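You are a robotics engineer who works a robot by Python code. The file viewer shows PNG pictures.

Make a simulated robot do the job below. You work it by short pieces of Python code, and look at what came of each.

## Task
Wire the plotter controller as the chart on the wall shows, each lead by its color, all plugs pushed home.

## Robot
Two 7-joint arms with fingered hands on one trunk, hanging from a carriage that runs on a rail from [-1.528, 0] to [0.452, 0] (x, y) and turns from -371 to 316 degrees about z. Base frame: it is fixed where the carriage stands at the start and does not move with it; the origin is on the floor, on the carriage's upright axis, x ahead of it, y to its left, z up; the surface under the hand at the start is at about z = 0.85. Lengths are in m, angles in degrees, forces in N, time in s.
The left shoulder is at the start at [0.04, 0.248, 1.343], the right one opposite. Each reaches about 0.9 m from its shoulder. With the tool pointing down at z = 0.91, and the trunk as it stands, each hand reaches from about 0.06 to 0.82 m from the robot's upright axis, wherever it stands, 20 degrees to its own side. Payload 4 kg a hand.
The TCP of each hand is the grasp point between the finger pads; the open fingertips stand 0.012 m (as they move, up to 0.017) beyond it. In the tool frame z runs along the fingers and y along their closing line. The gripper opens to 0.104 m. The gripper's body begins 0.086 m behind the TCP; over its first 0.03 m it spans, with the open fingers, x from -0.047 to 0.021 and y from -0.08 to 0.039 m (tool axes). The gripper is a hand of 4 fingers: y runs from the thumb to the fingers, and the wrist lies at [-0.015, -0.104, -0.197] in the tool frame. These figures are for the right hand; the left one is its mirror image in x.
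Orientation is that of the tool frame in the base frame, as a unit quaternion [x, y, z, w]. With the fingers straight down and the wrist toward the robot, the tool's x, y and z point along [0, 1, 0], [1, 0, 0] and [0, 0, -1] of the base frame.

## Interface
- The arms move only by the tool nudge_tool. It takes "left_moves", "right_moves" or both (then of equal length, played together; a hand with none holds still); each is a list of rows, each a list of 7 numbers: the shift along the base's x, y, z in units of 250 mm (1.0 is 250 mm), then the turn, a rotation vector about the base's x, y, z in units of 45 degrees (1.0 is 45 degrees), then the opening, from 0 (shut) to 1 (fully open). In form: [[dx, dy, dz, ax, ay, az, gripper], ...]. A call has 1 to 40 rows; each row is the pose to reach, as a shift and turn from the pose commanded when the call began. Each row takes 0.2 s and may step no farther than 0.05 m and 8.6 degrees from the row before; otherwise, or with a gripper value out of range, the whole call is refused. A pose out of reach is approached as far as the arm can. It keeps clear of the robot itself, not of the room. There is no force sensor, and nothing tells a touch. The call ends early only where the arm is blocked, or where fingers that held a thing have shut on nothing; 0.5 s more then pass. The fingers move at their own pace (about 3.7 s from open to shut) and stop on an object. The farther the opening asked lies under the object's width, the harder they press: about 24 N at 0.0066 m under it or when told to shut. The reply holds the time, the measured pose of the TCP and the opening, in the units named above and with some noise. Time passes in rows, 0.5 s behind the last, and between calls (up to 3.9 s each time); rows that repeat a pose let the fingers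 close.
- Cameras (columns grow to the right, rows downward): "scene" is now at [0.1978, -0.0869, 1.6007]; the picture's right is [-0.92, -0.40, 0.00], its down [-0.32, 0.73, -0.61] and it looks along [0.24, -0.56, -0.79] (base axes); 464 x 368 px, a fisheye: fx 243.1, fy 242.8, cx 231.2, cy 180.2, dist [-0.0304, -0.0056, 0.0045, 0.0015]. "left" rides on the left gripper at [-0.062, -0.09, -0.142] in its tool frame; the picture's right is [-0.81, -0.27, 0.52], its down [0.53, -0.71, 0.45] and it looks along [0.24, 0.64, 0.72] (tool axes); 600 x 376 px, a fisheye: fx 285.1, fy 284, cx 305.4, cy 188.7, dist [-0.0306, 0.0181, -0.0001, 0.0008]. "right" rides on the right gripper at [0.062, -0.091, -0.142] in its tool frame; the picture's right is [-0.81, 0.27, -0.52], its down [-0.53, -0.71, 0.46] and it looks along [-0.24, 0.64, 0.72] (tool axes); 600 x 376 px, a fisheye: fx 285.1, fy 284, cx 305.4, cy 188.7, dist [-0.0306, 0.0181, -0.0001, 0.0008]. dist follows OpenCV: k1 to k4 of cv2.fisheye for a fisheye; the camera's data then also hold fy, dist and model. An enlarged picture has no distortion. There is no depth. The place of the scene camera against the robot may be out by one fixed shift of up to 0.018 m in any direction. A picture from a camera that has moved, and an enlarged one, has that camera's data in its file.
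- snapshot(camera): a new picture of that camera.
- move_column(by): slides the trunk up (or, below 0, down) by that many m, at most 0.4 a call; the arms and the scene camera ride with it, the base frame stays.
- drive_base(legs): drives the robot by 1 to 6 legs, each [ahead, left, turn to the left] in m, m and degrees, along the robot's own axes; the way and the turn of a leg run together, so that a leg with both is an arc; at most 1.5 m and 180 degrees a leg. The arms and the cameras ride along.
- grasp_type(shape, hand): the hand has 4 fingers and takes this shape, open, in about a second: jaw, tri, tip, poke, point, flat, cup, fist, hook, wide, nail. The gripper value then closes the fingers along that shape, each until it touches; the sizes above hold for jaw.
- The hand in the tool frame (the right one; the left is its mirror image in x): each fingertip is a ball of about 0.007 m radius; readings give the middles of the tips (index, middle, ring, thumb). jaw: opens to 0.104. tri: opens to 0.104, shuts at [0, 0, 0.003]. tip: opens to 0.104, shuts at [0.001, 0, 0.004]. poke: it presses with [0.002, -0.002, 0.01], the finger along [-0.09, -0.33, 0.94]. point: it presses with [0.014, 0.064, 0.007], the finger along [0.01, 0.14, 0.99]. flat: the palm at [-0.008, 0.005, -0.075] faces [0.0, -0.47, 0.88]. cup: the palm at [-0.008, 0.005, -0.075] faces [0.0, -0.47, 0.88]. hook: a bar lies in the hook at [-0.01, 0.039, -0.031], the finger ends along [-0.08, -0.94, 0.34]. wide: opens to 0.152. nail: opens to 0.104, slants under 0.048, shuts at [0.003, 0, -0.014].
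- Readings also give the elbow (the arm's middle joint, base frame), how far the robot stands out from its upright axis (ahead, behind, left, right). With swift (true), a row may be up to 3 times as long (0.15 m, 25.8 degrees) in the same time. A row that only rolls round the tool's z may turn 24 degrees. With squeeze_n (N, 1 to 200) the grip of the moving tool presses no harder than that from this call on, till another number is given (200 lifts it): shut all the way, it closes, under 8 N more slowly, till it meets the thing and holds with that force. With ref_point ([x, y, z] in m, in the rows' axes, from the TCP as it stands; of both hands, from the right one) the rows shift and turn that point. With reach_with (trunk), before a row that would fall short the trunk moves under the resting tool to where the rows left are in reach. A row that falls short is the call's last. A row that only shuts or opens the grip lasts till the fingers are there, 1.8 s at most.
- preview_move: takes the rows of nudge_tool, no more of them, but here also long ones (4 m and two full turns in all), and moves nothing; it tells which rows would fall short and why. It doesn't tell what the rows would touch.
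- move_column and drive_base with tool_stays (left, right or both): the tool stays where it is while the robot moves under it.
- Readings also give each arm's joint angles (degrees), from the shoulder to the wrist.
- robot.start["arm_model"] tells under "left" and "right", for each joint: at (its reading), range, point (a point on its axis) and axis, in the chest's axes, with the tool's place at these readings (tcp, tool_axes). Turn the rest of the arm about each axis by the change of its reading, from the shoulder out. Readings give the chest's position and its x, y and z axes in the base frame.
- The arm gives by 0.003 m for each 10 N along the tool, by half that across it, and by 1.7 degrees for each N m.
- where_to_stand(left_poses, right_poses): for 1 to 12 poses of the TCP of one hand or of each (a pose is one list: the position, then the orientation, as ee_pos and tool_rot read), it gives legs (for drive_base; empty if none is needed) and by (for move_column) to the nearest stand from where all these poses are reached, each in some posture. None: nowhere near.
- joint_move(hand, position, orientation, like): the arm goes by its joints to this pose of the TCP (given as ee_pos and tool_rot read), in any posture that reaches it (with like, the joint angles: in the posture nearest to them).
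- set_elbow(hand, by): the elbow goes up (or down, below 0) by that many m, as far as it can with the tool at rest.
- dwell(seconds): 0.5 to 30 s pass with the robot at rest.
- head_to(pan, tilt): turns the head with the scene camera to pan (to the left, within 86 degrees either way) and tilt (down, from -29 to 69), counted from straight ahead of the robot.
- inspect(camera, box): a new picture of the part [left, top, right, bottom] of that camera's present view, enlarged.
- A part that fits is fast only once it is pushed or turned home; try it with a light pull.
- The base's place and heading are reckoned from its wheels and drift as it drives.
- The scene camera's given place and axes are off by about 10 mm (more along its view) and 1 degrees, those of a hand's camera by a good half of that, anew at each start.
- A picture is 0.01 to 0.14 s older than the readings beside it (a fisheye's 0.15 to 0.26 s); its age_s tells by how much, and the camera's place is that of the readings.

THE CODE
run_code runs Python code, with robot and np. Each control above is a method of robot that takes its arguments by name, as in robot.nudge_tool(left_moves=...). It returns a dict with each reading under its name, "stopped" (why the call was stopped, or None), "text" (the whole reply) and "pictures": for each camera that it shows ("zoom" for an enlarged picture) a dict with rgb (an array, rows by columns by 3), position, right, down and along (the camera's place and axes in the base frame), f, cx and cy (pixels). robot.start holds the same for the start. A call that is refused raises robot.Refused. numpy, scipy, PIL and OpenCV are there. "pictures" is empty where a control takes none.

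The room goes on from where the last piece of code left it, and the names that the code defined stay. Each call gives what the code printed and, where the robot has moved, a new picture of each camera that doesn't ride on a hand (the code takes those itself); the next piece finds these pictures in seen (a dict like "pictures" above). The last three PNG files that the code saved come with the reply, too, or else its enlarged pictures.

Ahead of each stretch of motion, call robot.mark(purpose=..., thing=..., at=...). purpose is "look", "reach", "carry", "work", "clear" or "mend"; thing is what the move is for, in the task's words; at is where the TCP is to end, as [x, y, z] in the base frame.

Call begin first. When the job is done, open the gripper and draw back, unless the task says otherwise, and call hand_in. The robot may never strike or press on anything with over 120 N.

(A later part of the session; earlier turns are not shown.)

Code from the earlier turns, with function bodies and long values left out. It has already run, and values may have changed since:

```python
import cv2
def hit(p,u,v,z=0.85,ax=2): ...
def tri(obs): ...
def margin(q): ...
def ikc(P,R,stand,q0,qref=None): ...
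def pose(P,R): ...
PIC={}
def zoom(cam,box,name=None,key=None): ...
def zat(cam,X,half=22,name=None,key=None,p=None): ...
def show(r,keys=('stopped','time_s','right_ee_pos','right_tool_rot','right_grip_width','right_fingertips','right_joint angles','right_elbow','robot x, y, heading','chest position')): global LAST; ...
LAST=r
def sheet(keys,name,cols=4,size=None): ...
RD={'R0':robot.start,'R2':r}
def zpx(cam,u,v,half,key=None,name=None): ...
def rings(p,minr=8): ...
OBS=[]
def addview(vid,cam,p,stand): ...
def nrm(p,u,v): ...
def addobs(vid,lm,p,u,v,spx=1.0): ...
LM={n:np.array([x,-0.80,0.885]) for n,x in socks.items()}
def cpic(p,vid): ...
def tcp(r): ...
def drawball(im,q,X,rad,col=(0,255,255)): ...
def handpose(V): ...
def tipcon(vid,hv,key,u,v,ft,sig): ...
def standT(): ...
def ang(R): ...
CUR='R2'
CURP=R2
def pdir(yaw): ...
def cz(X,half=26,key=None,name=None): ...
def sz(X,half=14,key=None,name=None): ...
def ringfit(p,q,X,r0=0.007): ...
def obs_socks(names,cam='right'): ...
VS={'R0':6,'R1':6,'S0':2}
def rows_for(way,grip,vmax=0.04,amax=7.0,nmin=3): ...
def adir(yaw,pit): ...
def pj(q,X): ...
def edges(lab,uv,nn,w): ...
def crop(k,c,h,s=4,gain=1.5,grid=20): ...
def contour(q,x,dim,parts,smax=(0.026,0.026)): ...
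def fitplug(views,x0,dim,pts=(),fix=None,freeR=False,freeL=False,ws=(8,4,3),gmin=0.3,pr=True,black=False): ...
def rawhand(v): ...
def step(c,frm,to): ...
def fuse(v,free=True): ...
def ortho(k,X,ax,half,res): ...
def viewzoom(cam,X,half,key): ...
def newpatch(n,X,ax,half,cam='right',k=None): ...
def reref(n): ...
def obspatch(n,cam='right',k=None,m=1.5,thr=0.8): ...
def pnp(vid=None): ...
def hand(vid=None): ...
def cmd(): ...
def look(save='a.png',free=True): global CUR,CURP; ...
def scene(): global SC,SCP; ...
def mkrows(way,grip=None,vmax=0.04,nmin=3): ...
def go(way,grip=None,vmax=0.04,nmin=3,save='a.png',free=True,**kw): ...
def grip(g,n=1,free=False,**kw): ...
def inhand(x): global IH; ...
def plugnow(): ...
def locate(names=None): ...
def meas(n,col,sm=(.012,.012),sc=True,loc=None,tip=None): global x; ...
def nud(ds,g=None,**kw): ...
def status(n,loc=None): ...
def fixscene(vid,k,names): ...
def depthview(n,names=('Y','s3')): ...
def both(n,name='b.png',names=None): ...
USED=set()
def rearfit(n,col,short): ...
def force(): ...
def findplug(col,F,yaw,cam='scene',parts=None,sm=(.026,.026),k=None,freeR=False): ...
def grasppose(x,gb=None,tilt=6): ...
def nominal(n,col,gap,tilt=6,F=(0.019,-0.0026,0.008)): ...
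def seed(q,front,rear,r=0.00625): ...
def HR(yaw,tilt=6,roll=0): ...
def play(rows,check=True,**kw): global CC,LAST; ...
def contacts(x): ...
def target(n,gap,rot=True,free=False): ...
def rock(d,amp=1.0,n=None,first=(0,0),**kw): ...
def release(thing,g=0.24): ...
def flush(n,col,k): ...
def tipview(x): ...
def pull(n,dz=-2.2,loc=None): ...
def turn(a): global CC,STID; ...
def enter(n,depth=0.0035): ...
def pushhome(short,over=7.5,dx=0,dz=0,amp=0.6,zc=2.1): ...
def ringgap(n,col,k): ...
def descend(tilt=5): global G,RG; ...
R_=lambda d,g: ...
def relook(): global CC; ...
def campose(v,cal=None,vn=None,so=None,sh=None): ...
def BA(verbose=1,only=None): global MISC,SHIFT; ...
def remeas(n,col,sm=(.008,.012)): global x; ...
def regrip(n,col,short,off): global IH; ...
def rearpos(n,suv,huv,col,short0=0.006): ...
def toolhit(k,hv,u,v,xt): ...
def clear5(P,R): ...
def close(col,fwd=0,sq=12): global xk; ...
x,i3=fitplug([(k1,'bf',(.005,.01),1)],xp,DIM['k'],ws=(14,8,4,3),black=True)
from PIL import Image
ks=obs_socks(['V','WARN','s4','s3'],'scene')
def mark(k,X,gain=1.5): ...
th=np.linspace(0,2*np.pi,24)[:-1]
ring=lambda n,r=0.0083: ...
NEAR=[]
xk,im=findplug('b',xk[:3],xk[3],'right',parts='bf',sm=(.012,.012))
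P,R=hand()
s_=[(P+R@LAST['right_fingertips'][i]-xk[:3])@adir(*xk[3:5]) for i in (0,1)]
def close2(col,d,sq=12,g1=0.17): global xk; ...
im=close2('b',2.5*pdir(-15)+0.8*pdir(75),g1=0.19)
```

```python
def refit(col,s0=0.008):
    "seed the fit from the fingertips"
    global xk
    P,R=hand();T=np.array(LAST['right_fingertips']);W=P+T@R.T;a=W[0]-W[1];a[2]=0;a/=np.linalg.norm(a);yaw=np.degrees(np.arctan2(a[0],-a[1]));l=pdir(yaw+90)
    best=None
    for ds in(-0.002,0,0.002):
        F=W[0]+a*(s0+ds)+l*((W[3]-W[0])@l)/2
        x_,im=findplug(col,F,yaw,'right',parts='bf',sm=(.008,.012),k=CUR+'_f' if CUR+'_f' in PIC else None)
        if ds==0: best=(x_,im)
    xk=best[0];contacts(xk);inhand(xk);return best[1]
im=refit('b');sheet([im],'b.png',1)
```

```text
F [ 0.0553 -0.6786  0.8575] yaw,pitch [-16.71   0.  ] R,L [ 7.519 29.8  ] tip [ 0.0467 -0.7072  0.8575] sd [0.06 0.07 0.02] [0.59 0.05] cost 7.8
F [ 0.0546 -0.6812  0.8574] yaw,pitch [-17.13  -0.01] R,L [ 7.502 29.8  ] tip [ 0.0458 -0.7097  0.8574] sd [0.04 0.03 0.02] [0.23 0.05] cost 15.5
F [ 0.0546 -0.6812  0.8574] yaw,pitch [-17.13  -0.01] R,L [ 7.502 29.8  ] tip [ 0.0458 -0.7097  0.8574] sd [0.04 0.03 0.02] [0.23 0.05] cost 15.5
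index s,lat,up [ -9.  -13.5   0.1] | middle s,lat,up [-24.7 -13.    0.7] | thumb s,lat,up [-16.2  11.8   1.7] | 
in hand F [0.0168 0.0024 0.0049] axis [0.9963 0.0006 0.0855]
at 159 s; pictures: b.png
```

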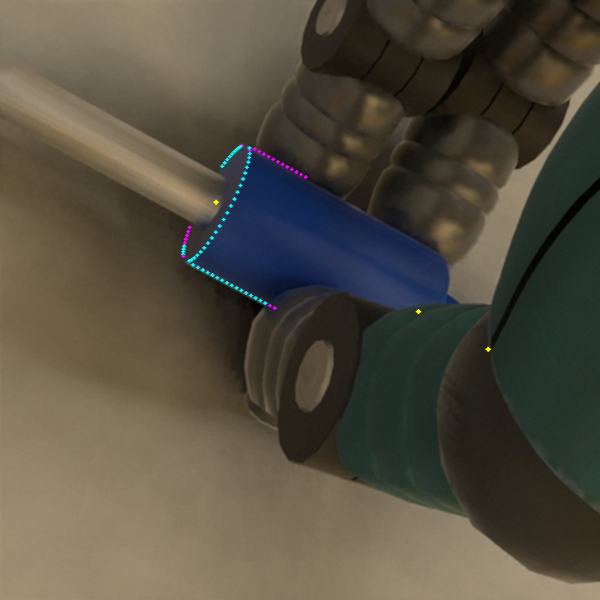

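```python
T=target('s4',0.013,free=True);print(T[0],ang(T[1]));print(clear5(T[0]+[0,-0.043,0],T[1]),clear5(T[0]+[0,-0.025,0],T[1]))
robot.mark(purpose='carry',thing='blue plug to socket 4',at=T[0].tolist())
c=cmd()
go([(c[0]+[0.002,0.003,0.03],c[1]),(np.array([0.12,-0.635,0.985]),HR(-14,5)),(np.array([0.28,-0.615,1.02]),HR(-8,5)),(np.array([0.415,-0.665,0.97]),T[1]),(T[0]+[0,0.012,0.018],T[1]),T],vmax=0.04)
VS[CUR]=np.array([1.5,1.5,1.5,4,4,4])
meas('s4','b',(.008,.012))
k=sz(np.array([0.28,-0.62,0.86]),55,'w');Image.fromarray(PIC[k]['rgb']).resize((928,928),Image.LANCZOS).save('c.png')
```

```text
[ 0.4347 -0.7154  0.8933] [0.02 4.9  0.01]
{'idip': np.float64(11.2), 'ipim': np.float64(18.8), 'mdmp': np.float64(6.9), 'mpmm': np.float64(18.8), 'rprp': np.float64(32.6)} {'idip': np.float64(11.2), 'ipim': np.float64(18.8), 'mdmp': np.float64(11.7), 'mpmm': np.float64(23.3), 'rprp': np.float64(40.2)}
t 163.0 stop None w 0.0171 [[0.0077, 0.0137, 0.0026], [-0.0088, 0.0152, 0.0022], [-0.0247, -0.0044, -0.0657], [0.0004, -0.0115, 0.0012]] q [-45.3, 105.3, 9.0, 93.2, -95.5, 87.2, -13.7]
R78 cmd [ 0.4347 -0.7154  0.8933] [0.02 4.9  0.01] pic-cmd [ 2.  -0.6  0.2] read-cmd [-0.4 -0.6 -0.2] dang [-0.27 -0.08  0.24]
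[None, ('t1', 0.96, [-1.9, -0.3, 0.0]), ('t2', 0.96, [-1.1, -0.4, 0.0]), ('t3', 0.95, [-0.2, -0.4, 0.0]), ('t4', 0.96, [0.8, -0.6, -0.0]), ('t5', 0.97, [1.6, -0.5, -0.0]), ('u0', 0.15), None]
pnp R78 [ 0.01  0.1  -0.11] [1.94 0.92 2.41] chi2 5.9 n 5
pred tip-sock [ 1.96 13.82  2.52] [-0.28 -0.04]
F [ 0.4344 -0.7313  0.8909] yaw,pitch [0.24 0.6 ] R,L [ 7.52 29.8 ] tip [ 0.4345 -0.7611  0.8912] sd [0.29 0.13 0.47] [0.15 0.16] cost 3.2
F [ 0.4341 -0.7311  0.8904] yaw,pitch [0.37 0.62] R,L [ 7.527 29.8  ] tip [ 0.4343 -0.7609  0.8907] sd [0.13 0.06 0.2 ] [0.14 0.16] cost 14.9
meas tip-sock [ 2.06 14.37  0.84]
at 163 s; pictures: scene, a.png, b.png, c.png
```

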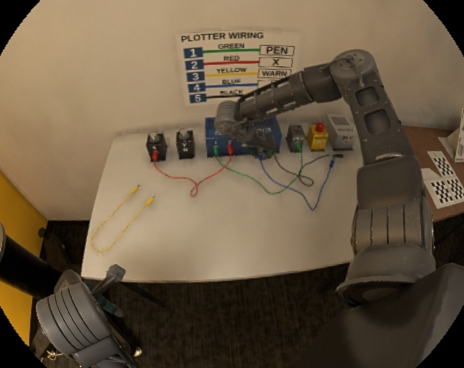

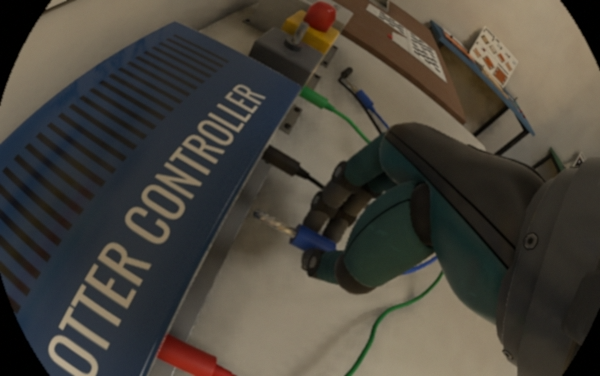

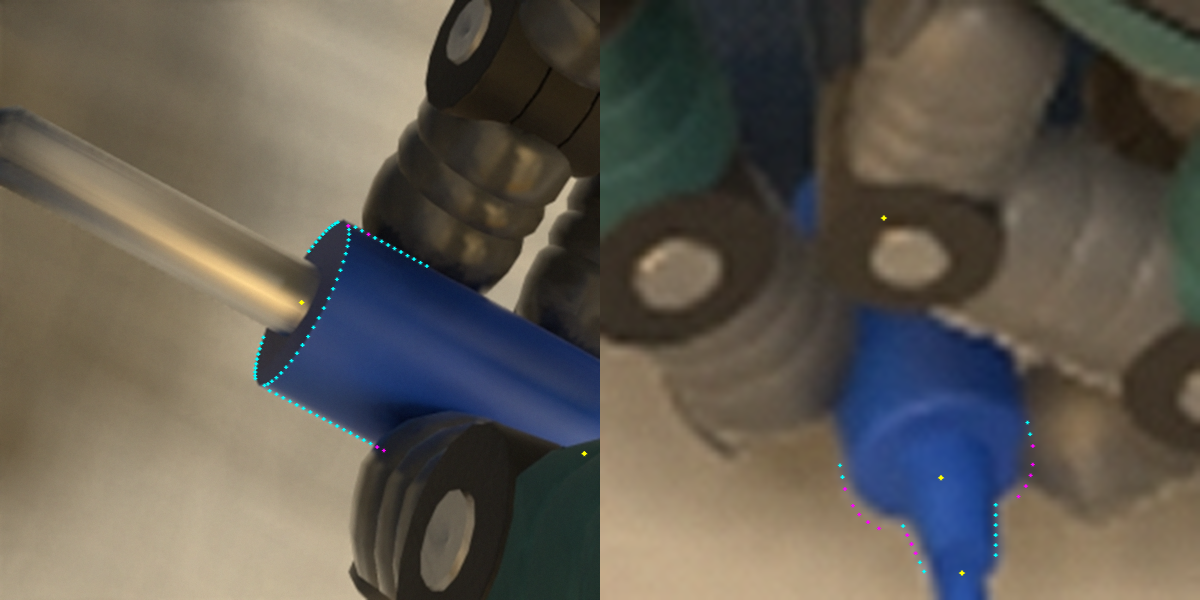

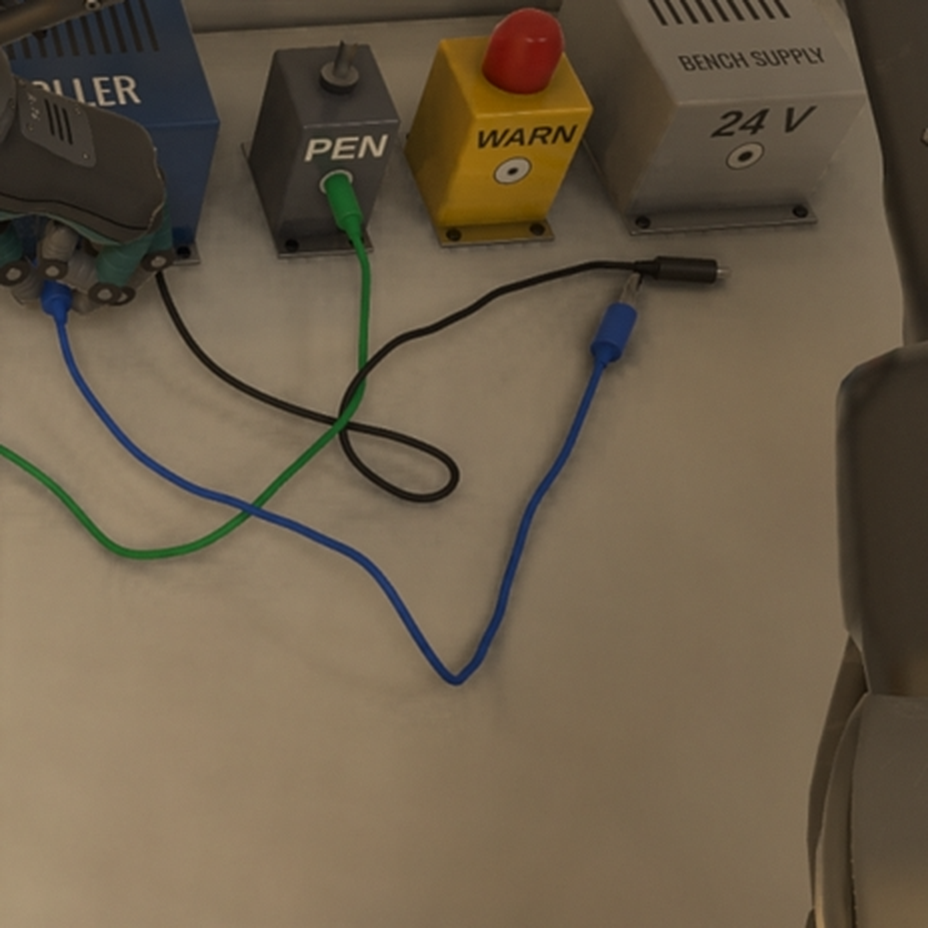

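```python
obs_socks(['WARN','V','Y'],'scene');pnp(SC)
remeas('s4','b');print('tip-sock',((x[:3]+adir(*x[3:5])*x[6]-LM['s4'])*1000).round(2));contacts(x)
robot.mark(purpose='work',thing='push blue plug into socket 4',at=target('s4',-0.0298)[0].tolist())
enter('s4',0.008);VS[CUR]=np.array([1.5,1.5,1.5,4,4,4]);status('s4');force()
```

```text
S78_WARN off mm [-0.53 -0.   -0.52] px [0.7 0.7] r 8.1 inl 0.75
S78_V off mm [-0.68 -0.   -0.44] px [1.  0.6] r 8.07 inl 0.79
S78_Y off mm [-0.16  0.   -0.42] px [0.5 0.6] r 8.41 inl 1.0
pnp S78 [-0.01 -0.    0.01] [ 0.01 -0.01  0.  ] chi2 3.0 n 3
in hand F [0.0161 0.0027 0.0069] axis [ 0.9972 -0.0107  0.0739]
F [ 0.4342 -0.7312  0.8907] yaw,pitch [0.26 0.63] R,L [ 7.52 29.8 ] tip [ 0.4344 -0.761   0.891 ] sd [0.3  0.13 0.48] [0.15 0.16] cost 3.5
F [ 0.4342 -0.7312  0.8906] yaw,pitch [0.36 0.62] R,L [ 7.521 29.8  ] tip [ 0.4344 -0.761   0.8909] sd [0.13 0.06 0.2 ] [0.14 0.16] cost 15.7
in hand F [0.0161 0.0026 0.0067] axis [ 0.9972 -0.01    0.0738]
tip-sock [ 2.15 14.32  1.02]
index s,lat,up [ -8.8 -11.    3.5] | middle s,lat,up [-25.3 -12.4   2.7] | thumb s,lat,up [-16.   14.2   4.3] | 
t 164.6 stop None w 0.0172 [[0.0077, 0.0137, 0.0026], [-0.01, 0.0142, 0.0036], [-0.0247, -0.0044, -0.0657], [0.0004, -0.0115, 0.0012]] q [-49.0, 107.3, 10.9, 87.9, -93.0, 85.1, -17.8]
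R79 cmd [ 0.4328 -0.7377  0.8928] [-0.34  4.28  0.02] pic-cmd [0.9 0.3 0.6] read-cmd [-0.7 -0.5  0.3] dang [0.14 0.03 0.1 ]
[None, None, ('t2', 0.97, [-1.2, -0.7, 0.0]), ('t3', 0.97, [-1.3, -0.6, 0.0]), ('t4', 0.97, [-1.3, -0.7, 0.0]), ('t5', 0.98, [-1.3, -0.7, 0.0]), ('u0', 0.2), ('u1', 0.57)]
pnp R79 [ 0.01 -0.01 -0.04] [ 1.22  0.59 -0.04] chi2 1.9 n 4
pred tip-sock [-0.48 -8.26 -2.12] [0.33 0.07] hand-cmd [1.4 0.6 0.4]
pnp S79 [-0.01 -0.    0.  ] [ 0.   -0.01  0.01] chi2 0.0 n 1
gauge N (x,y) 0 2
at 165 s; pictures: scene, b.png
```

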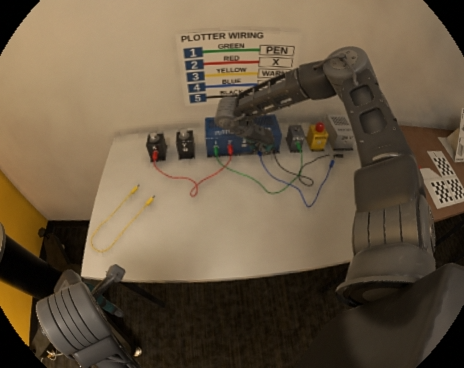

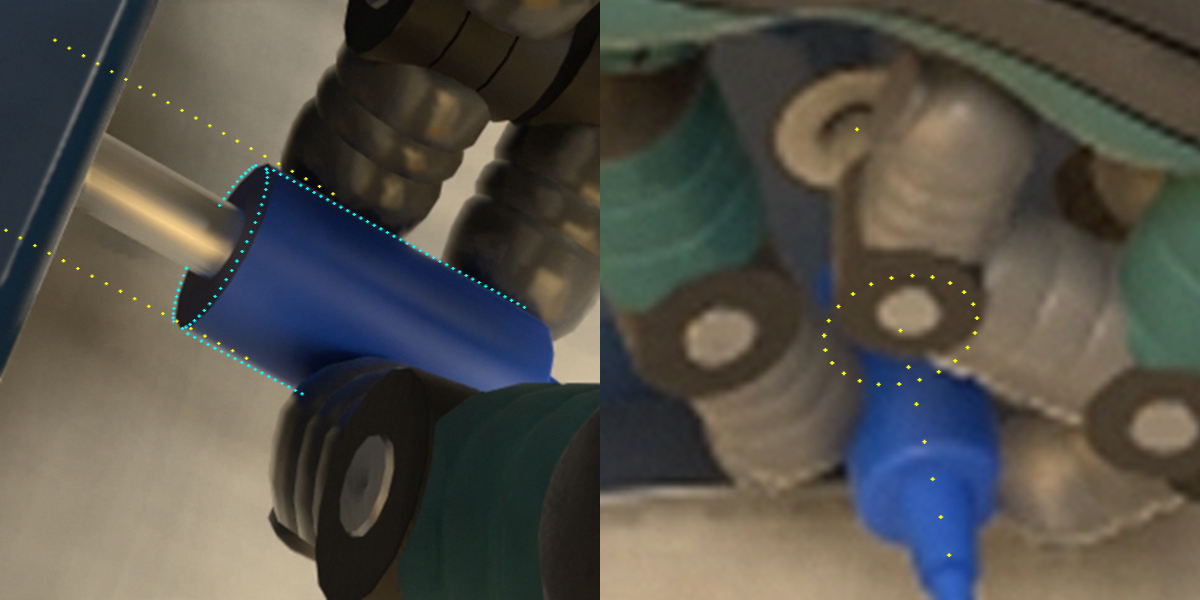

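```python
pushhome(21.6,dx=-0.2,dz=1.0);VS[CUR]=np.array([1.5,1.5,1.5,4,4,4]);status('s4');force()
```

```text
t 167.4 stop None w 0.0136 [[0.0082, 0.013, 0.0032], [-0.0091, 0.0134, 0.003], [-0.0247, -0.0044, -0.0657], [-0.0063, -0.0103, 0.0016]] q [-53.5, 110.0, 13.1, 81.5, -89.4, 83.5, -22.1]
R80 cmd [ 0.4326 -0.7668  0.8959] [-0.34  4.28  0.02] pic-cmd [ 1.4  7.5 -1.4] read-cmd [ 0.6  6.5 -1.5] dang [-0.54 -0.49  0.06]
[None, None, ('t2', 0.96, [-0.4, -0.3, 0.0]), ('t3', 0.97, [-0.5, -0.3, 0.0]), ('t4', 0.97, [-0.5, -0.2, 0.0]), ('t5', 0.98, [-0.4, -0.0, 0.0]), ('u0', 0.21), ('u1', 0.57)]
pnp R80 [0.01 0.06 0.16] [ 0.59  0.44 -0.18] chi2 3.8 n 4
pred tip-sock [ -1.15 -30.66  -1.35] [-0.15 -0.44] hand-cmd [ 1.3  7.2 -1.5]
pnp S80 [-0.01  0.    0.  ] [-0.   -0.01  0.01] chi2 0.0 n 1
gauge N (x,y) -2 36
at 167 s; pictures: scene, b.png
```

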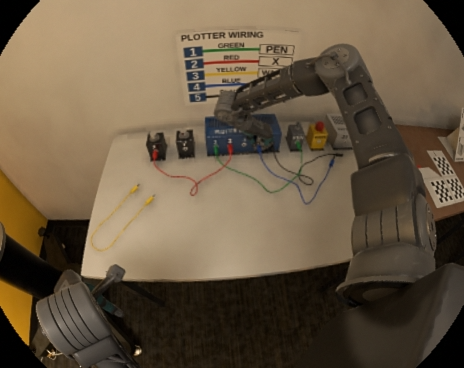

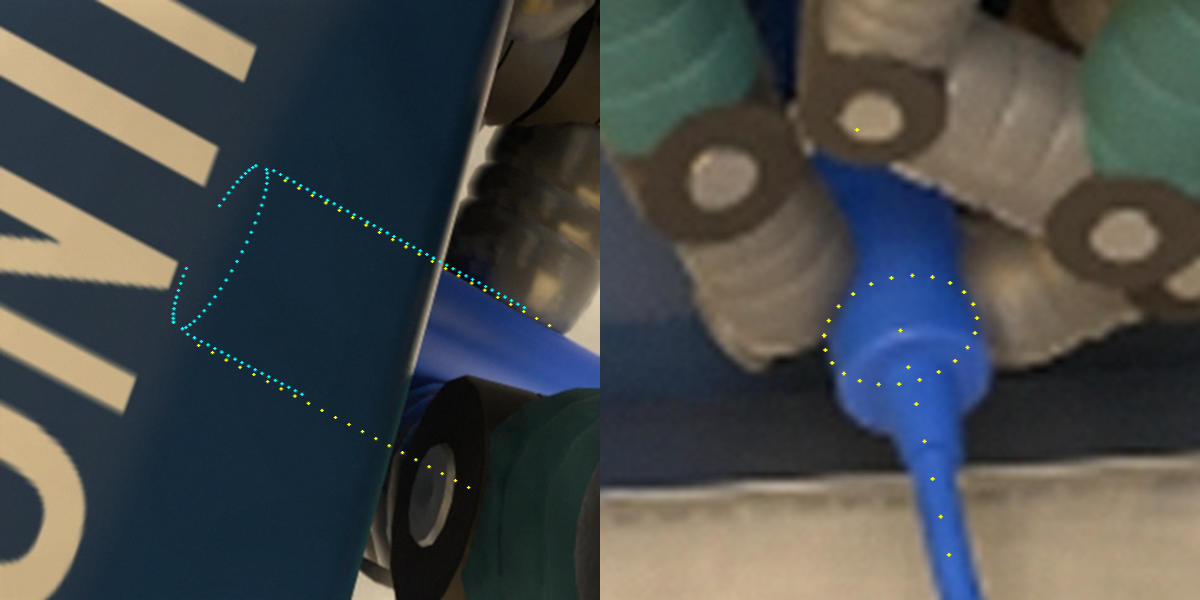

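```python
robot.mark(purpose='work',thing='grip blue plug anew at socket 4',at=(LM['s4']+[0,0.026,0.003]).tolist())
Q,_=standT()
play([R_((0,4,-0.8),0.0),R_((0,7,-1.5),0.0),R_((0,7,-1.5),0.21)],False);look(None,False)
VS[CUR]=np.array([1.5,1.5,1.5,4,4,4]);status('s4');force()
```

```text
t 168.7 stop None w 0.0211 [[0.0076, 0.016, 0.0031], [-0.0085, 0.017, 0.0036], [-0.0247, -0.0044, -0.0657], [-0.0058, -0.0131, 0.0002]] q [-52.9, 109.6, 12.6, 82.6, -90.4, 83.1, -21.2]
R81 cmd [ 0.4326 -0.7598  0.8944] [-0.34  4.28  0.02] pic-cmd [ 1.1 -1.  -0.5] read-cmd [ 0.9 -0.9 -0.5] dang [-0.09  0.22 -0.06]
[None, None, ('t2', 0.97, [-0.6, -0.4, 0.0]), ('t3', 0.97, [-0.5, -0.5, 0.0]), ('t4', 0.97, [-0.4, -0.7, 0.0]), ('t5', 0.98, [-0.4, -0.6, 0.0]), ('u0', 0.07), ('u1', 0.61)]
pnp R81 [ 0.01  0.02 -0.11] [0.61 0.35 0.16] chi2 2.8 n 4
pred tip-sock [ -0.62 -31.34  -1.09] [0.03 0.26] hand-cmd [ 1.7 -0.4 -0.3]
pnp S81 [ 0.   -0.01  0.01] [ 0.01  0.   -0.  ] chi2 0.0 n 1
gauge N (x,y) 2 5
at 169 s; pictures: scene, b.png
```

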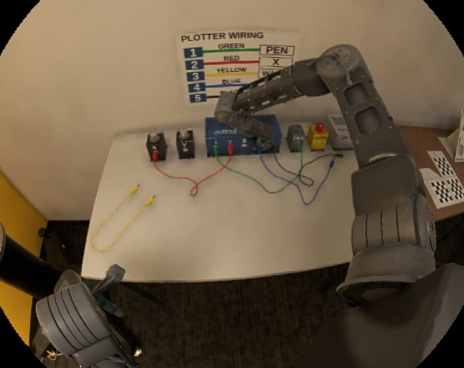

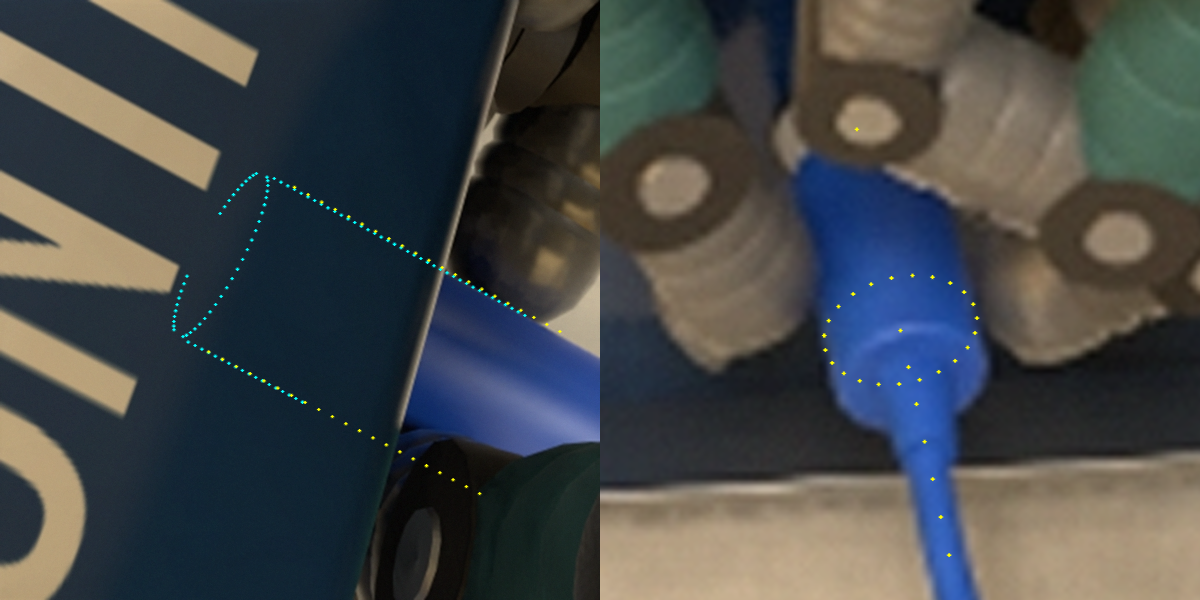

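```python
regrip('s4','b',0.0062,[0.0008,-0.0004,-0.0002]);status('s4',[]);force()
```

```text
t 171.4 stop None w 0.0087 [[0.0112, 0.0085, 0.0042], [-0.0099, 0.0101, 0.0037], [-0.025, -0.0072, -0.0608], [0.0018, -0.0136, 0.002]] q [-51.1, 108.6, 11.4, 85.2, -91.2, 83.9, -16.4]
R82 cmd [ 0.4304 -0.7492  0.8931] [-3.  6. -0.] pic-cmd [-0.1 -0.3  0.1] read-cmd [-0.5  0.7 -1.7] dang [-0.11 -0.04  0.08]
[None, None, ('t2', 0.97, [-1.0, 0.7, 0.0]), ('t3', 0.97, [-1.1, 0.7, 0.0]), ('t4', 0.98, [-1.0, 0.8, 0.0]), ('t5', 0.98, [-1.1, 0.8, 0.0]), ('u0', 0.08), ('u1', 0.63)]
pnp R82 [-0.06 -0.05  0.04] [ 0.95 -0.58  0.1 ] chi2 2.0 n 4
index s,lat,up [ -8.2 -10.1  -0.6] | middle s,lat,up [-29.3 -10.6  -2.3] | thumb s,lat,up [-16.6  12.4   0.6] | 
pred tip-sock [  0.  -23.6   0. ] [-0.  0.] hand-cmd [ 0.8 -0.6 -0.8]
pnp S82 [-0.02 -0.    0.01] [ 0.01 -0.02  0.02] chi2 0.0 n 1
gauge N (x,y) -7 5
at 171 s; pictures: scene, b.png
```

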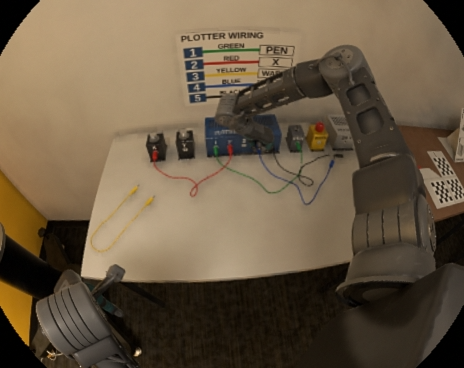

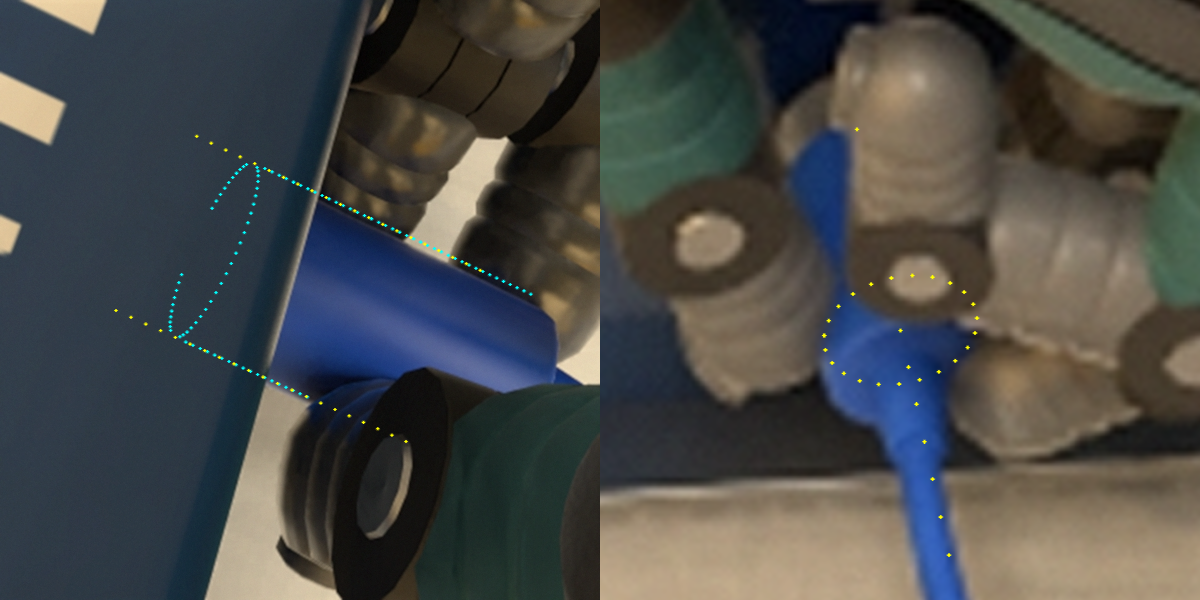

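```python
robot.mark(purpose='work',thing='push blue plug home in socket 4',at=(cmd()[0]+[-0.001,-0.006,0]).tolist())
rock((0,-13,2.3),amp=0.7,n=7,first=(-1.4,0.4),squeeze_n=200);VS[CUR]=np.array([1.5,1.5,1.5,4,4,4]);status('s4');force()
```

```text
t 173.2 stop None w 0.0087 [[0.0097, 0.0078, 0.0046], [-0.009, 0.0103, 0.0023], [-0.0248, -0.0051, -0.0646], [-0.0009, -0.0136, 0.0016]] q [-52.3, 109.4, 11.9, 83.0, -90.3, 83.4, -18.3]
R83 cmd [ 0.429  -0.7622  0.8958] [-3.  6. -0.] pic-cmd [ 0.9  4.5 -2.1] read-cmd [ 0.5  5.3 -2.7] dang [ 0.08 -0.22  0.07]
[None, None, ('t2', 0.96, [-0.8, -0.2, 0.0]), ('t3', 0.97, [-1.1, -0.3, 0.0]), ('t4', 0.97, [-1.2, -0.4, 0.0]), ('t5', 0.97, [-1.2, -0.4, 0.0]), ('u0', 0.1), ('u1', 0.59)]
pnp R83 [ 0.    0.13 -0.04] [ 0.91  0.38 -0.8 ] chi2 2.4 n 4
pred tip-sock [ -0.72 -30.66   0.32] [ 0.13 -0.25] hand-cmd [ 1.3  5.3 -3. ]
pnp S83 [-0. -0.  0.] [ 0. -0.  0.] chi2 0.0 n 1
gauge N (x,y) -3 26
at 173 s; pictures: scene, b.png
```

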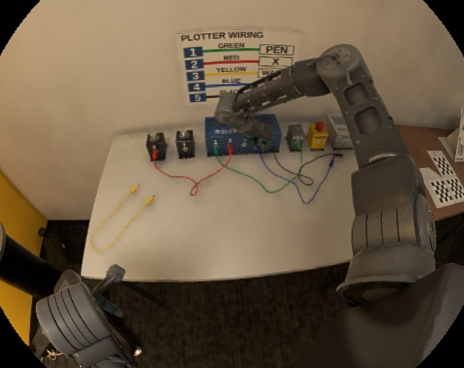

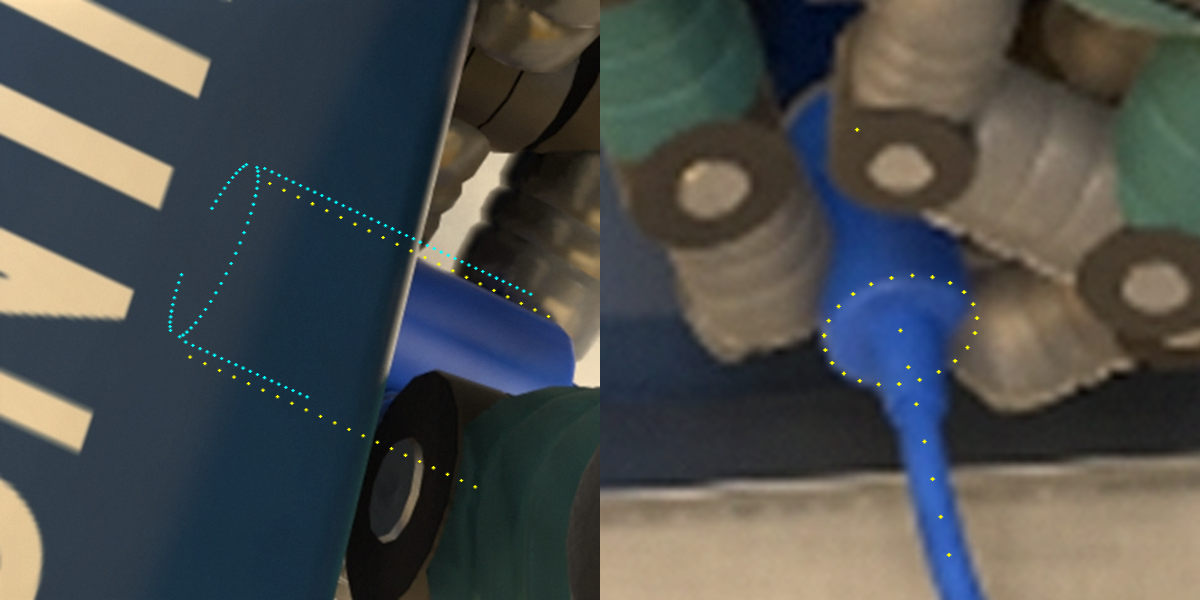

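```python
robot.mark(purpose='work',thing='light pull on blue plug in socket 4',at=(cmd()[0]+[0,0.007,-0.0025]).tolist())
nud([(0,3.3,-1.2),(0,6,-2.3),(0,7.0,-2.6)]);VS[CUR]=np.array([1.5,1.5,1.5,4,4,4]);status('s4');force()
```

```text
t 174.0 stop None w 0.0087 [[0.0097, 0.0078, 0.0046], [-0.009, 0.0103, 0.0023], [-0.0248, -0.0051, -0.0646], [0.0004, -0.0142, 0.002]] q [-51.8, 109.1, 11.5, 83.9, -90.7, 83.4, -17.5]
R84 cmd [ 0.429  -0.7552  0.8932] [-3.  6. -0.] pic-cmd [ 2.1 -2.   0.8] read-cmd [ 0.6 -1.3 -0.7] dang [ 0.06 -0.01  0.02]
[None, None, ('t2', 0.97, [0.1, -0.0, -0.0]), ('t3', 0.97, [-0.1, -0.1, 0.0]), ('t4', 0.98, [-0.2, -0.1, 0.0]), ('t5', 0.97, [-0.4, -0.1, 0.0]), ('u0', 0.08), ('u1', 0.69)]
pnp R84 [ 0.    0.   -0.04] [-0.14  0.12 -0.43] chi2 0.9 n 4
pred tip-sock [ -0.79 -30.47   0.54] [ 0.11 -0.03] hand-cmd [ 1.3 -1.5 -0.4]
pnp S84 [ 0.03 -0.   -0.  ] [ 0.    0.02 -0.02] chi2 0.1 n 1
gauge N (x,y) -2 -3
at 174 s; pictures: scene, b.png
```

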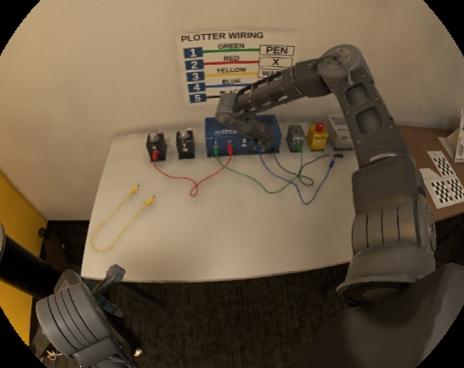

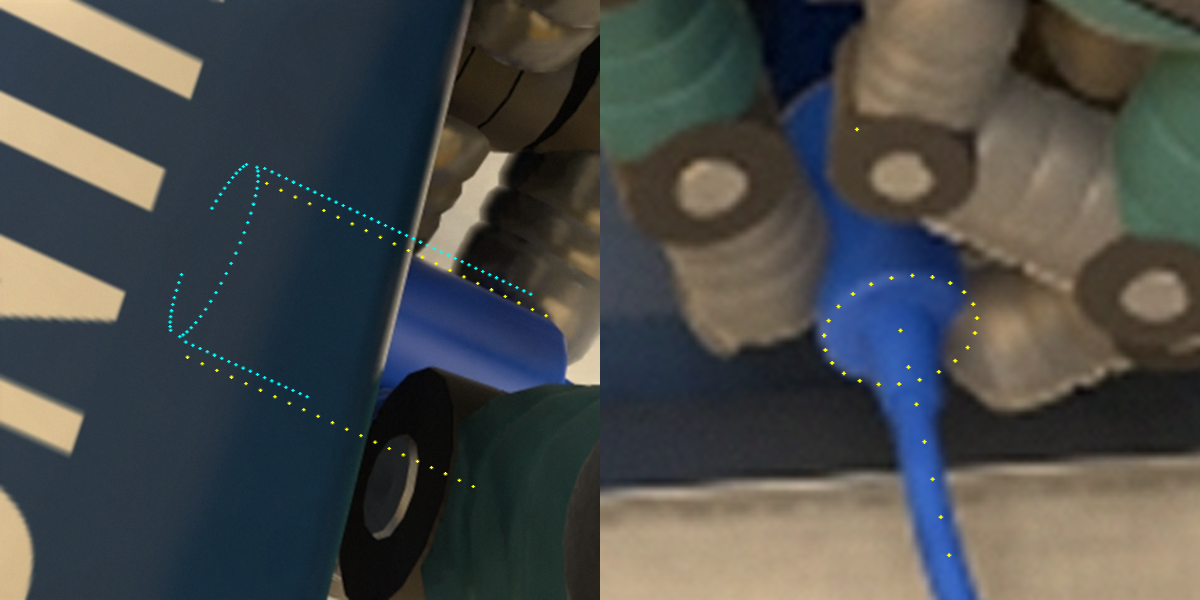

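```python
USED.add('s4')
k=sz(np.array([0.15,-0.70,0.86]),24,'w');Image.fromarray(PIC[k]['rgb']).resize((928,928),Image.LANCZOS).save('c.png')
q=cpic(PIC['S78_w'],'S78');F,yw=seed(q,(623/2,311/2),(607/2,348/2),0.0075);print(F,yw)
xb1,i1=findplug('b',F,yw);xbk,i2=findplug('k',[0.0937,-0.7284],-100.8);sheet([i1,i2],'b.png',2)
```

```text
[ 0.1483 -0.7052  0.8574] -35.53760635109107
F [ 0.1498 -0.7028  0.8574] yaw,pitch [-37.47  -0.  ] R,L [ 7.502 29.8  ] tip [ 0.1317 -0.7265  0.8574] sd [0.13 0.15 0.02] [0.32 0.05] cost 14.0
F [ 0.0936 -0.7286  0.8562] yaw,pitch [-100.29    0.  ] R,L [6.241 8.907] tip [ 0.0848 -0.727   0.8562] sd [0.13 0.17 0.02] [0.54 0.05] cost 11.1
at 174 s; pictures: c.png, b.png
```

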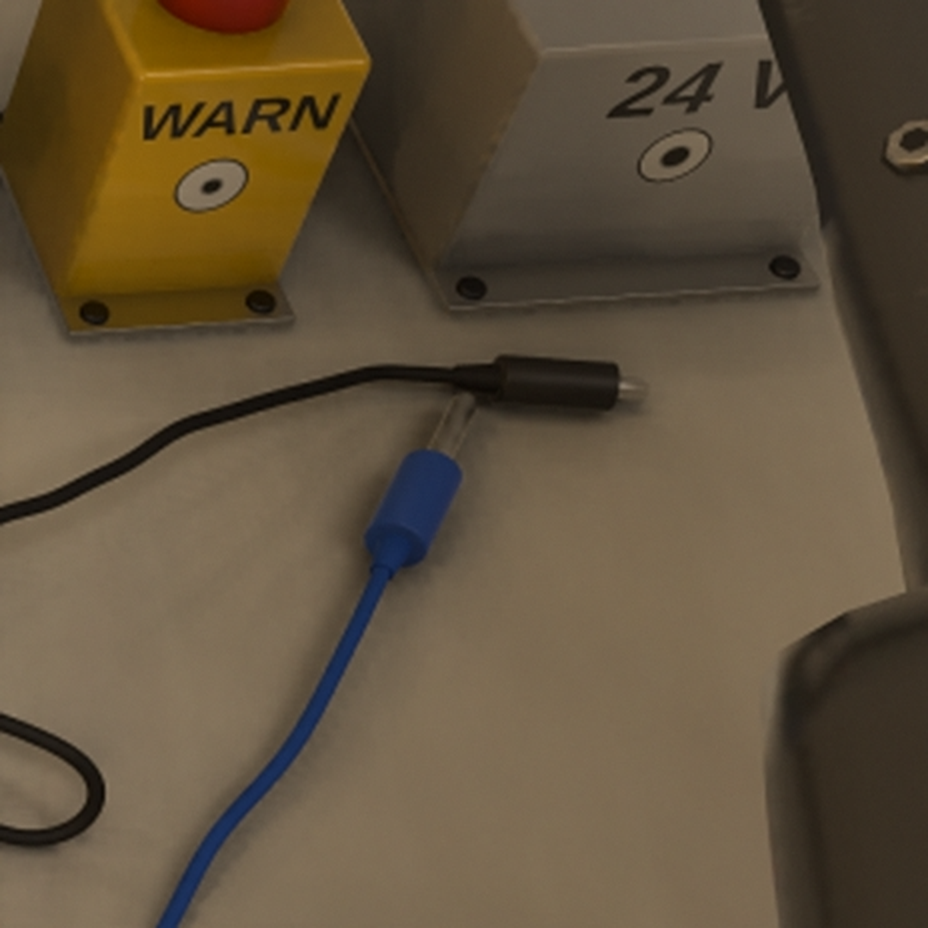

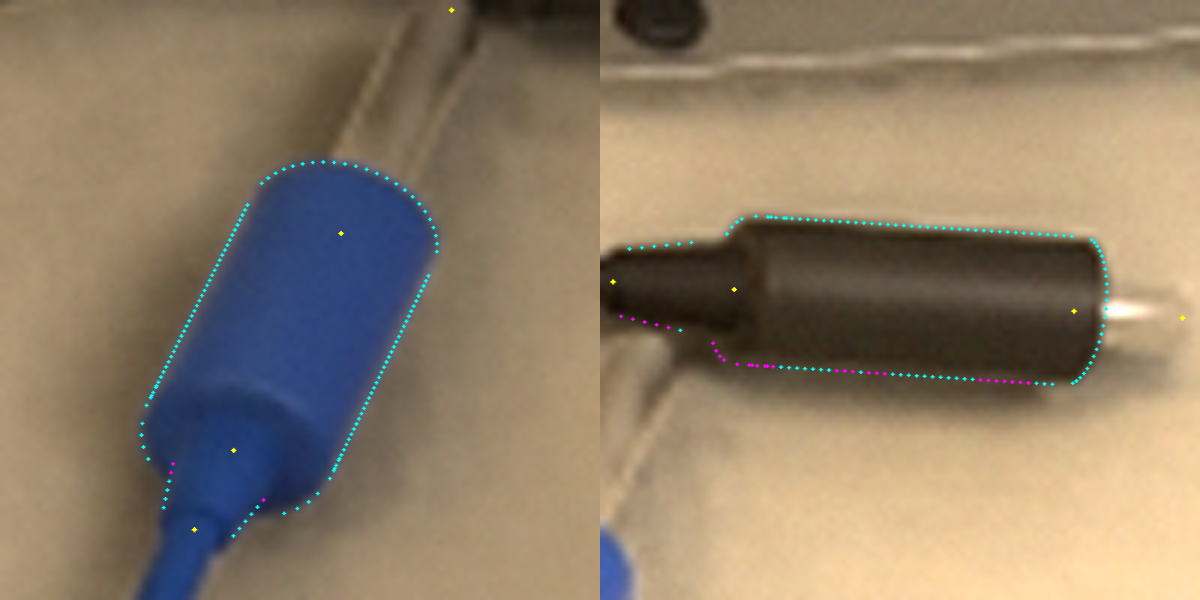

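```python
xk=xb1.copy();G,RG=grasppose(xk,tilt=5)
c=cmd();robot.mark(purpose='clear',thing='blue plug in socket 4',at=(c[0]+[0.002,0.008,0.024]).tolist())
play([[0,0,0,0,0,0,0.2]],False)
robot.mark(purpose='reach',thing='blue lead, second plug',at=G.tolist())
go([(c[0]+[0.002,0.008,0.024],c[1]),(np.array([0.40,-0.715,0.955]),HR(-8,5)),(np.array([0.24,-0.685,0.955]),HR(-28,5)),(G+[0.004,0.001,0.05],RG),(G+[0,0,0.021],RG)],grip=lambda i,n:0.2 if i<4 else 0.24,save=None)
VS[CUR]=np.array([1.5,1.5,1.5,4,4,4]);ks=obs_socks(['V','WARN']);locate()
xk,im=findplug('b',xk[:3],xk[3],'right',parts='bf',sm=(.02,.02));contacts(xk);print('hand-cmd',((hand()[0]-cmd()[0])*1000).round(1))
sheet([im,CURP['rgb'],mark(ks[0],ring('V')),mark(ks[1],ring('WARN'))],'b.png',2)
```

```text
t 175.4 stop None w 0.022 [[0.009, 0.0184, 0.0033], [-0.0087, 0.0177, 0.0041], [-0.0253, -0.0075, -0.0563], [0.0, -0.0187, 0.0038]] q [-51.7, 109.1, 11.5, 83.9, -90.7, 83.4, -17.4]
t 178.6 stop None w 0.025 [[0.009, 0.0201, 0.0032], [-0.0097, 0.0199, 0.0037], [-0.0253, -0.0075, -0.0563], [0.0001, -0.0208, 0.0028]] q [6.8, 112.0, -70.8, 86.9, -69.1, 68.6, -14.9]
R85 cmd [ 0.1595 -0.6886  0.8822] [-39.47   5.    -0.  ] pic-cmd [ 1.5 -0.9  0.9] read-cmd [-0.1 -0.4  0.5] dang [-0.1   0.08  0.18]
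R85_V off mm [-0.9   0.    0.28] px [ -1.3 -12.1] r 7.11 inl 0.18
R85_WARN off mm [-0.14  0.   -0.1 ] px [-0.7 -2.8] r 7.72 inl 0.19
[None, None, None, None, None, None, ('u0', 0.98, [-0.5, 0.6, 0.0]), ('u1', 0.98, [-0.7, 0.6, 0.0])]
pnp R85 [-0.01 -0.02  0.  ] [-0.12 -0.64 -0.54] chi2 0.2 n 2
F [ 0.1496 -0.7028  0.8574] yaw,pitch [-37.57   0.01] R,L [ 7.483 29.8  ] tip [ 0.1314 -0.7264  0.8574] sd [0.03 0.03 0.02] [0.16 0.05] cost 12.4
index s,lat,up [ -8.2 -20.4  22.2] | middle s,lat,up [-26.7 -19.6  20.1] | thumb s,lat,up [-15.7  20.8  21.8] | 
hand-cmd [ 0.3 -1.  -0.2]
at 179 s; pictures: scene, b.png
```

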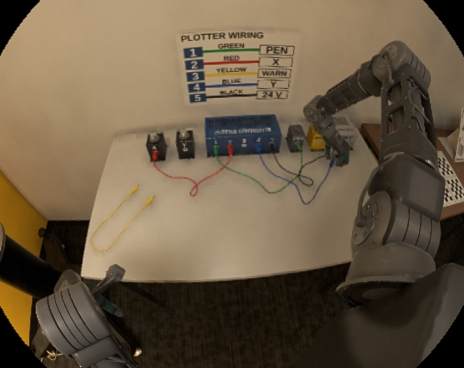

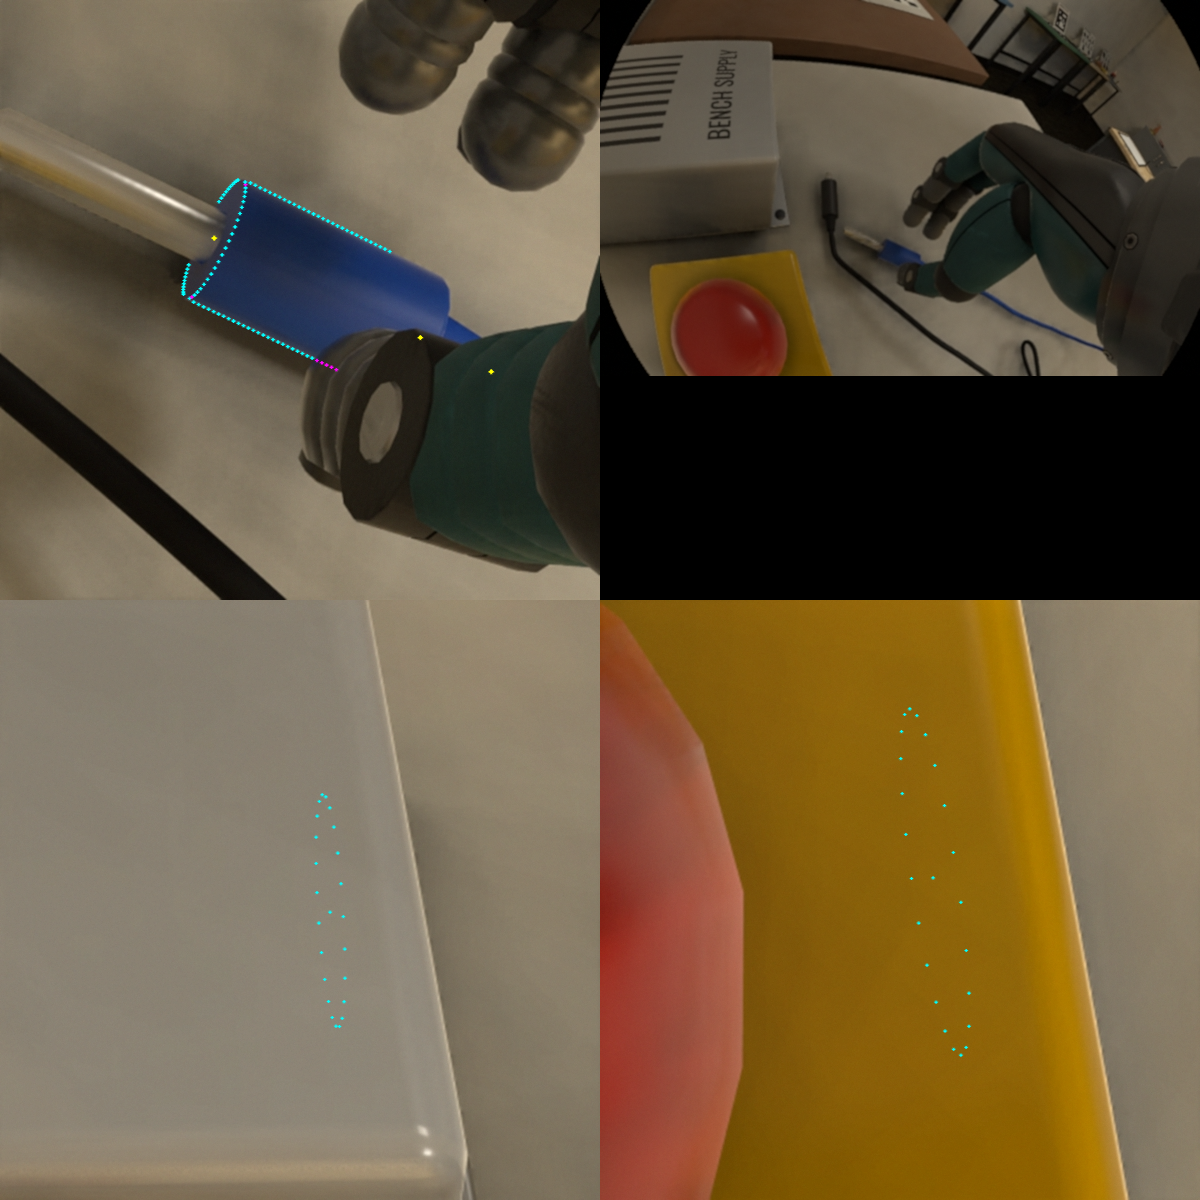

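```python
q=cpic(PIC['S78_w'],'S78');print('cam',cpic(CURP,CUR)['position'])
print('box top front corners',hit(q,457/2,110/2,-0.7753,1),hit(q,592/2,103/2,-0.7753,1))
qr=cpic(CURP,CUR);zt=hit(q,457/2,110/2,-0.7753,1)[2]
print('box top',hit(qr,52,265,zt),hit(qr,194,252,zt))
print('lamp centre-ish',tri([(q,523/2,42/2),(qr,129,330)]))
for y in(-0.795,-0.80,-0.805,-0.81): print(y,hit(q,527/2,9/2,y,1))
# black cord near the thumb
qs=cpic(PIC['S84_w'],'S84')
for uv in [(235,262),(270,290),(300,313),(340,342),(388,375)]:
    best=min(((tri([(qr,*uv),(qs,u/2,v/2)])) for u,v in zip(np.linspace(0,450,150),np.interp(np.linspace(0,450,150),[0,60,130,190,370,450],[517,497,460,422,373,375]))),key=lambda t:t[1][0]);print(best)
```

```text
cam [ 0.1953 -0.7936  1.0317]
box top front corners [ 0.2317 -0.7753  0.9325] [ 0.1647 -0.7753  0.9315]
box top [ 0.164  -0.8313  0.9325] [ 0.1651 -0.7769  0.9325]
lamp centre-ish (array([ 0.1913, -0.8053,  0.9455]), [0.002, 0.002])
-0.795 [ 0.204 -0.795  0.975]
-0.8 [ 0.201  -0.8     0.9709]
-0.805 [ 0.1981 -0.805   0.9668]
-0.81 [ 0.1952 -0.81    0.9627]
(array([ 0.1528, -0.7386,  0.8555]), [0.0001, 0.0001])
(array([ 0.1774, -0.725 ,  0.8658]), [0.0, 0.0])
(array([ 0.1971, -0.7145,  0.8735]), [0.0, 0.0])
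(array([ 0.2229, -0.7002,  0.8816]), [0.0, 0.0])
(array([ 0.2581, -0.6787,  0.8864]), [0.0, 0.0])
at 179 s; pictures: none, as the robot has not moved
```

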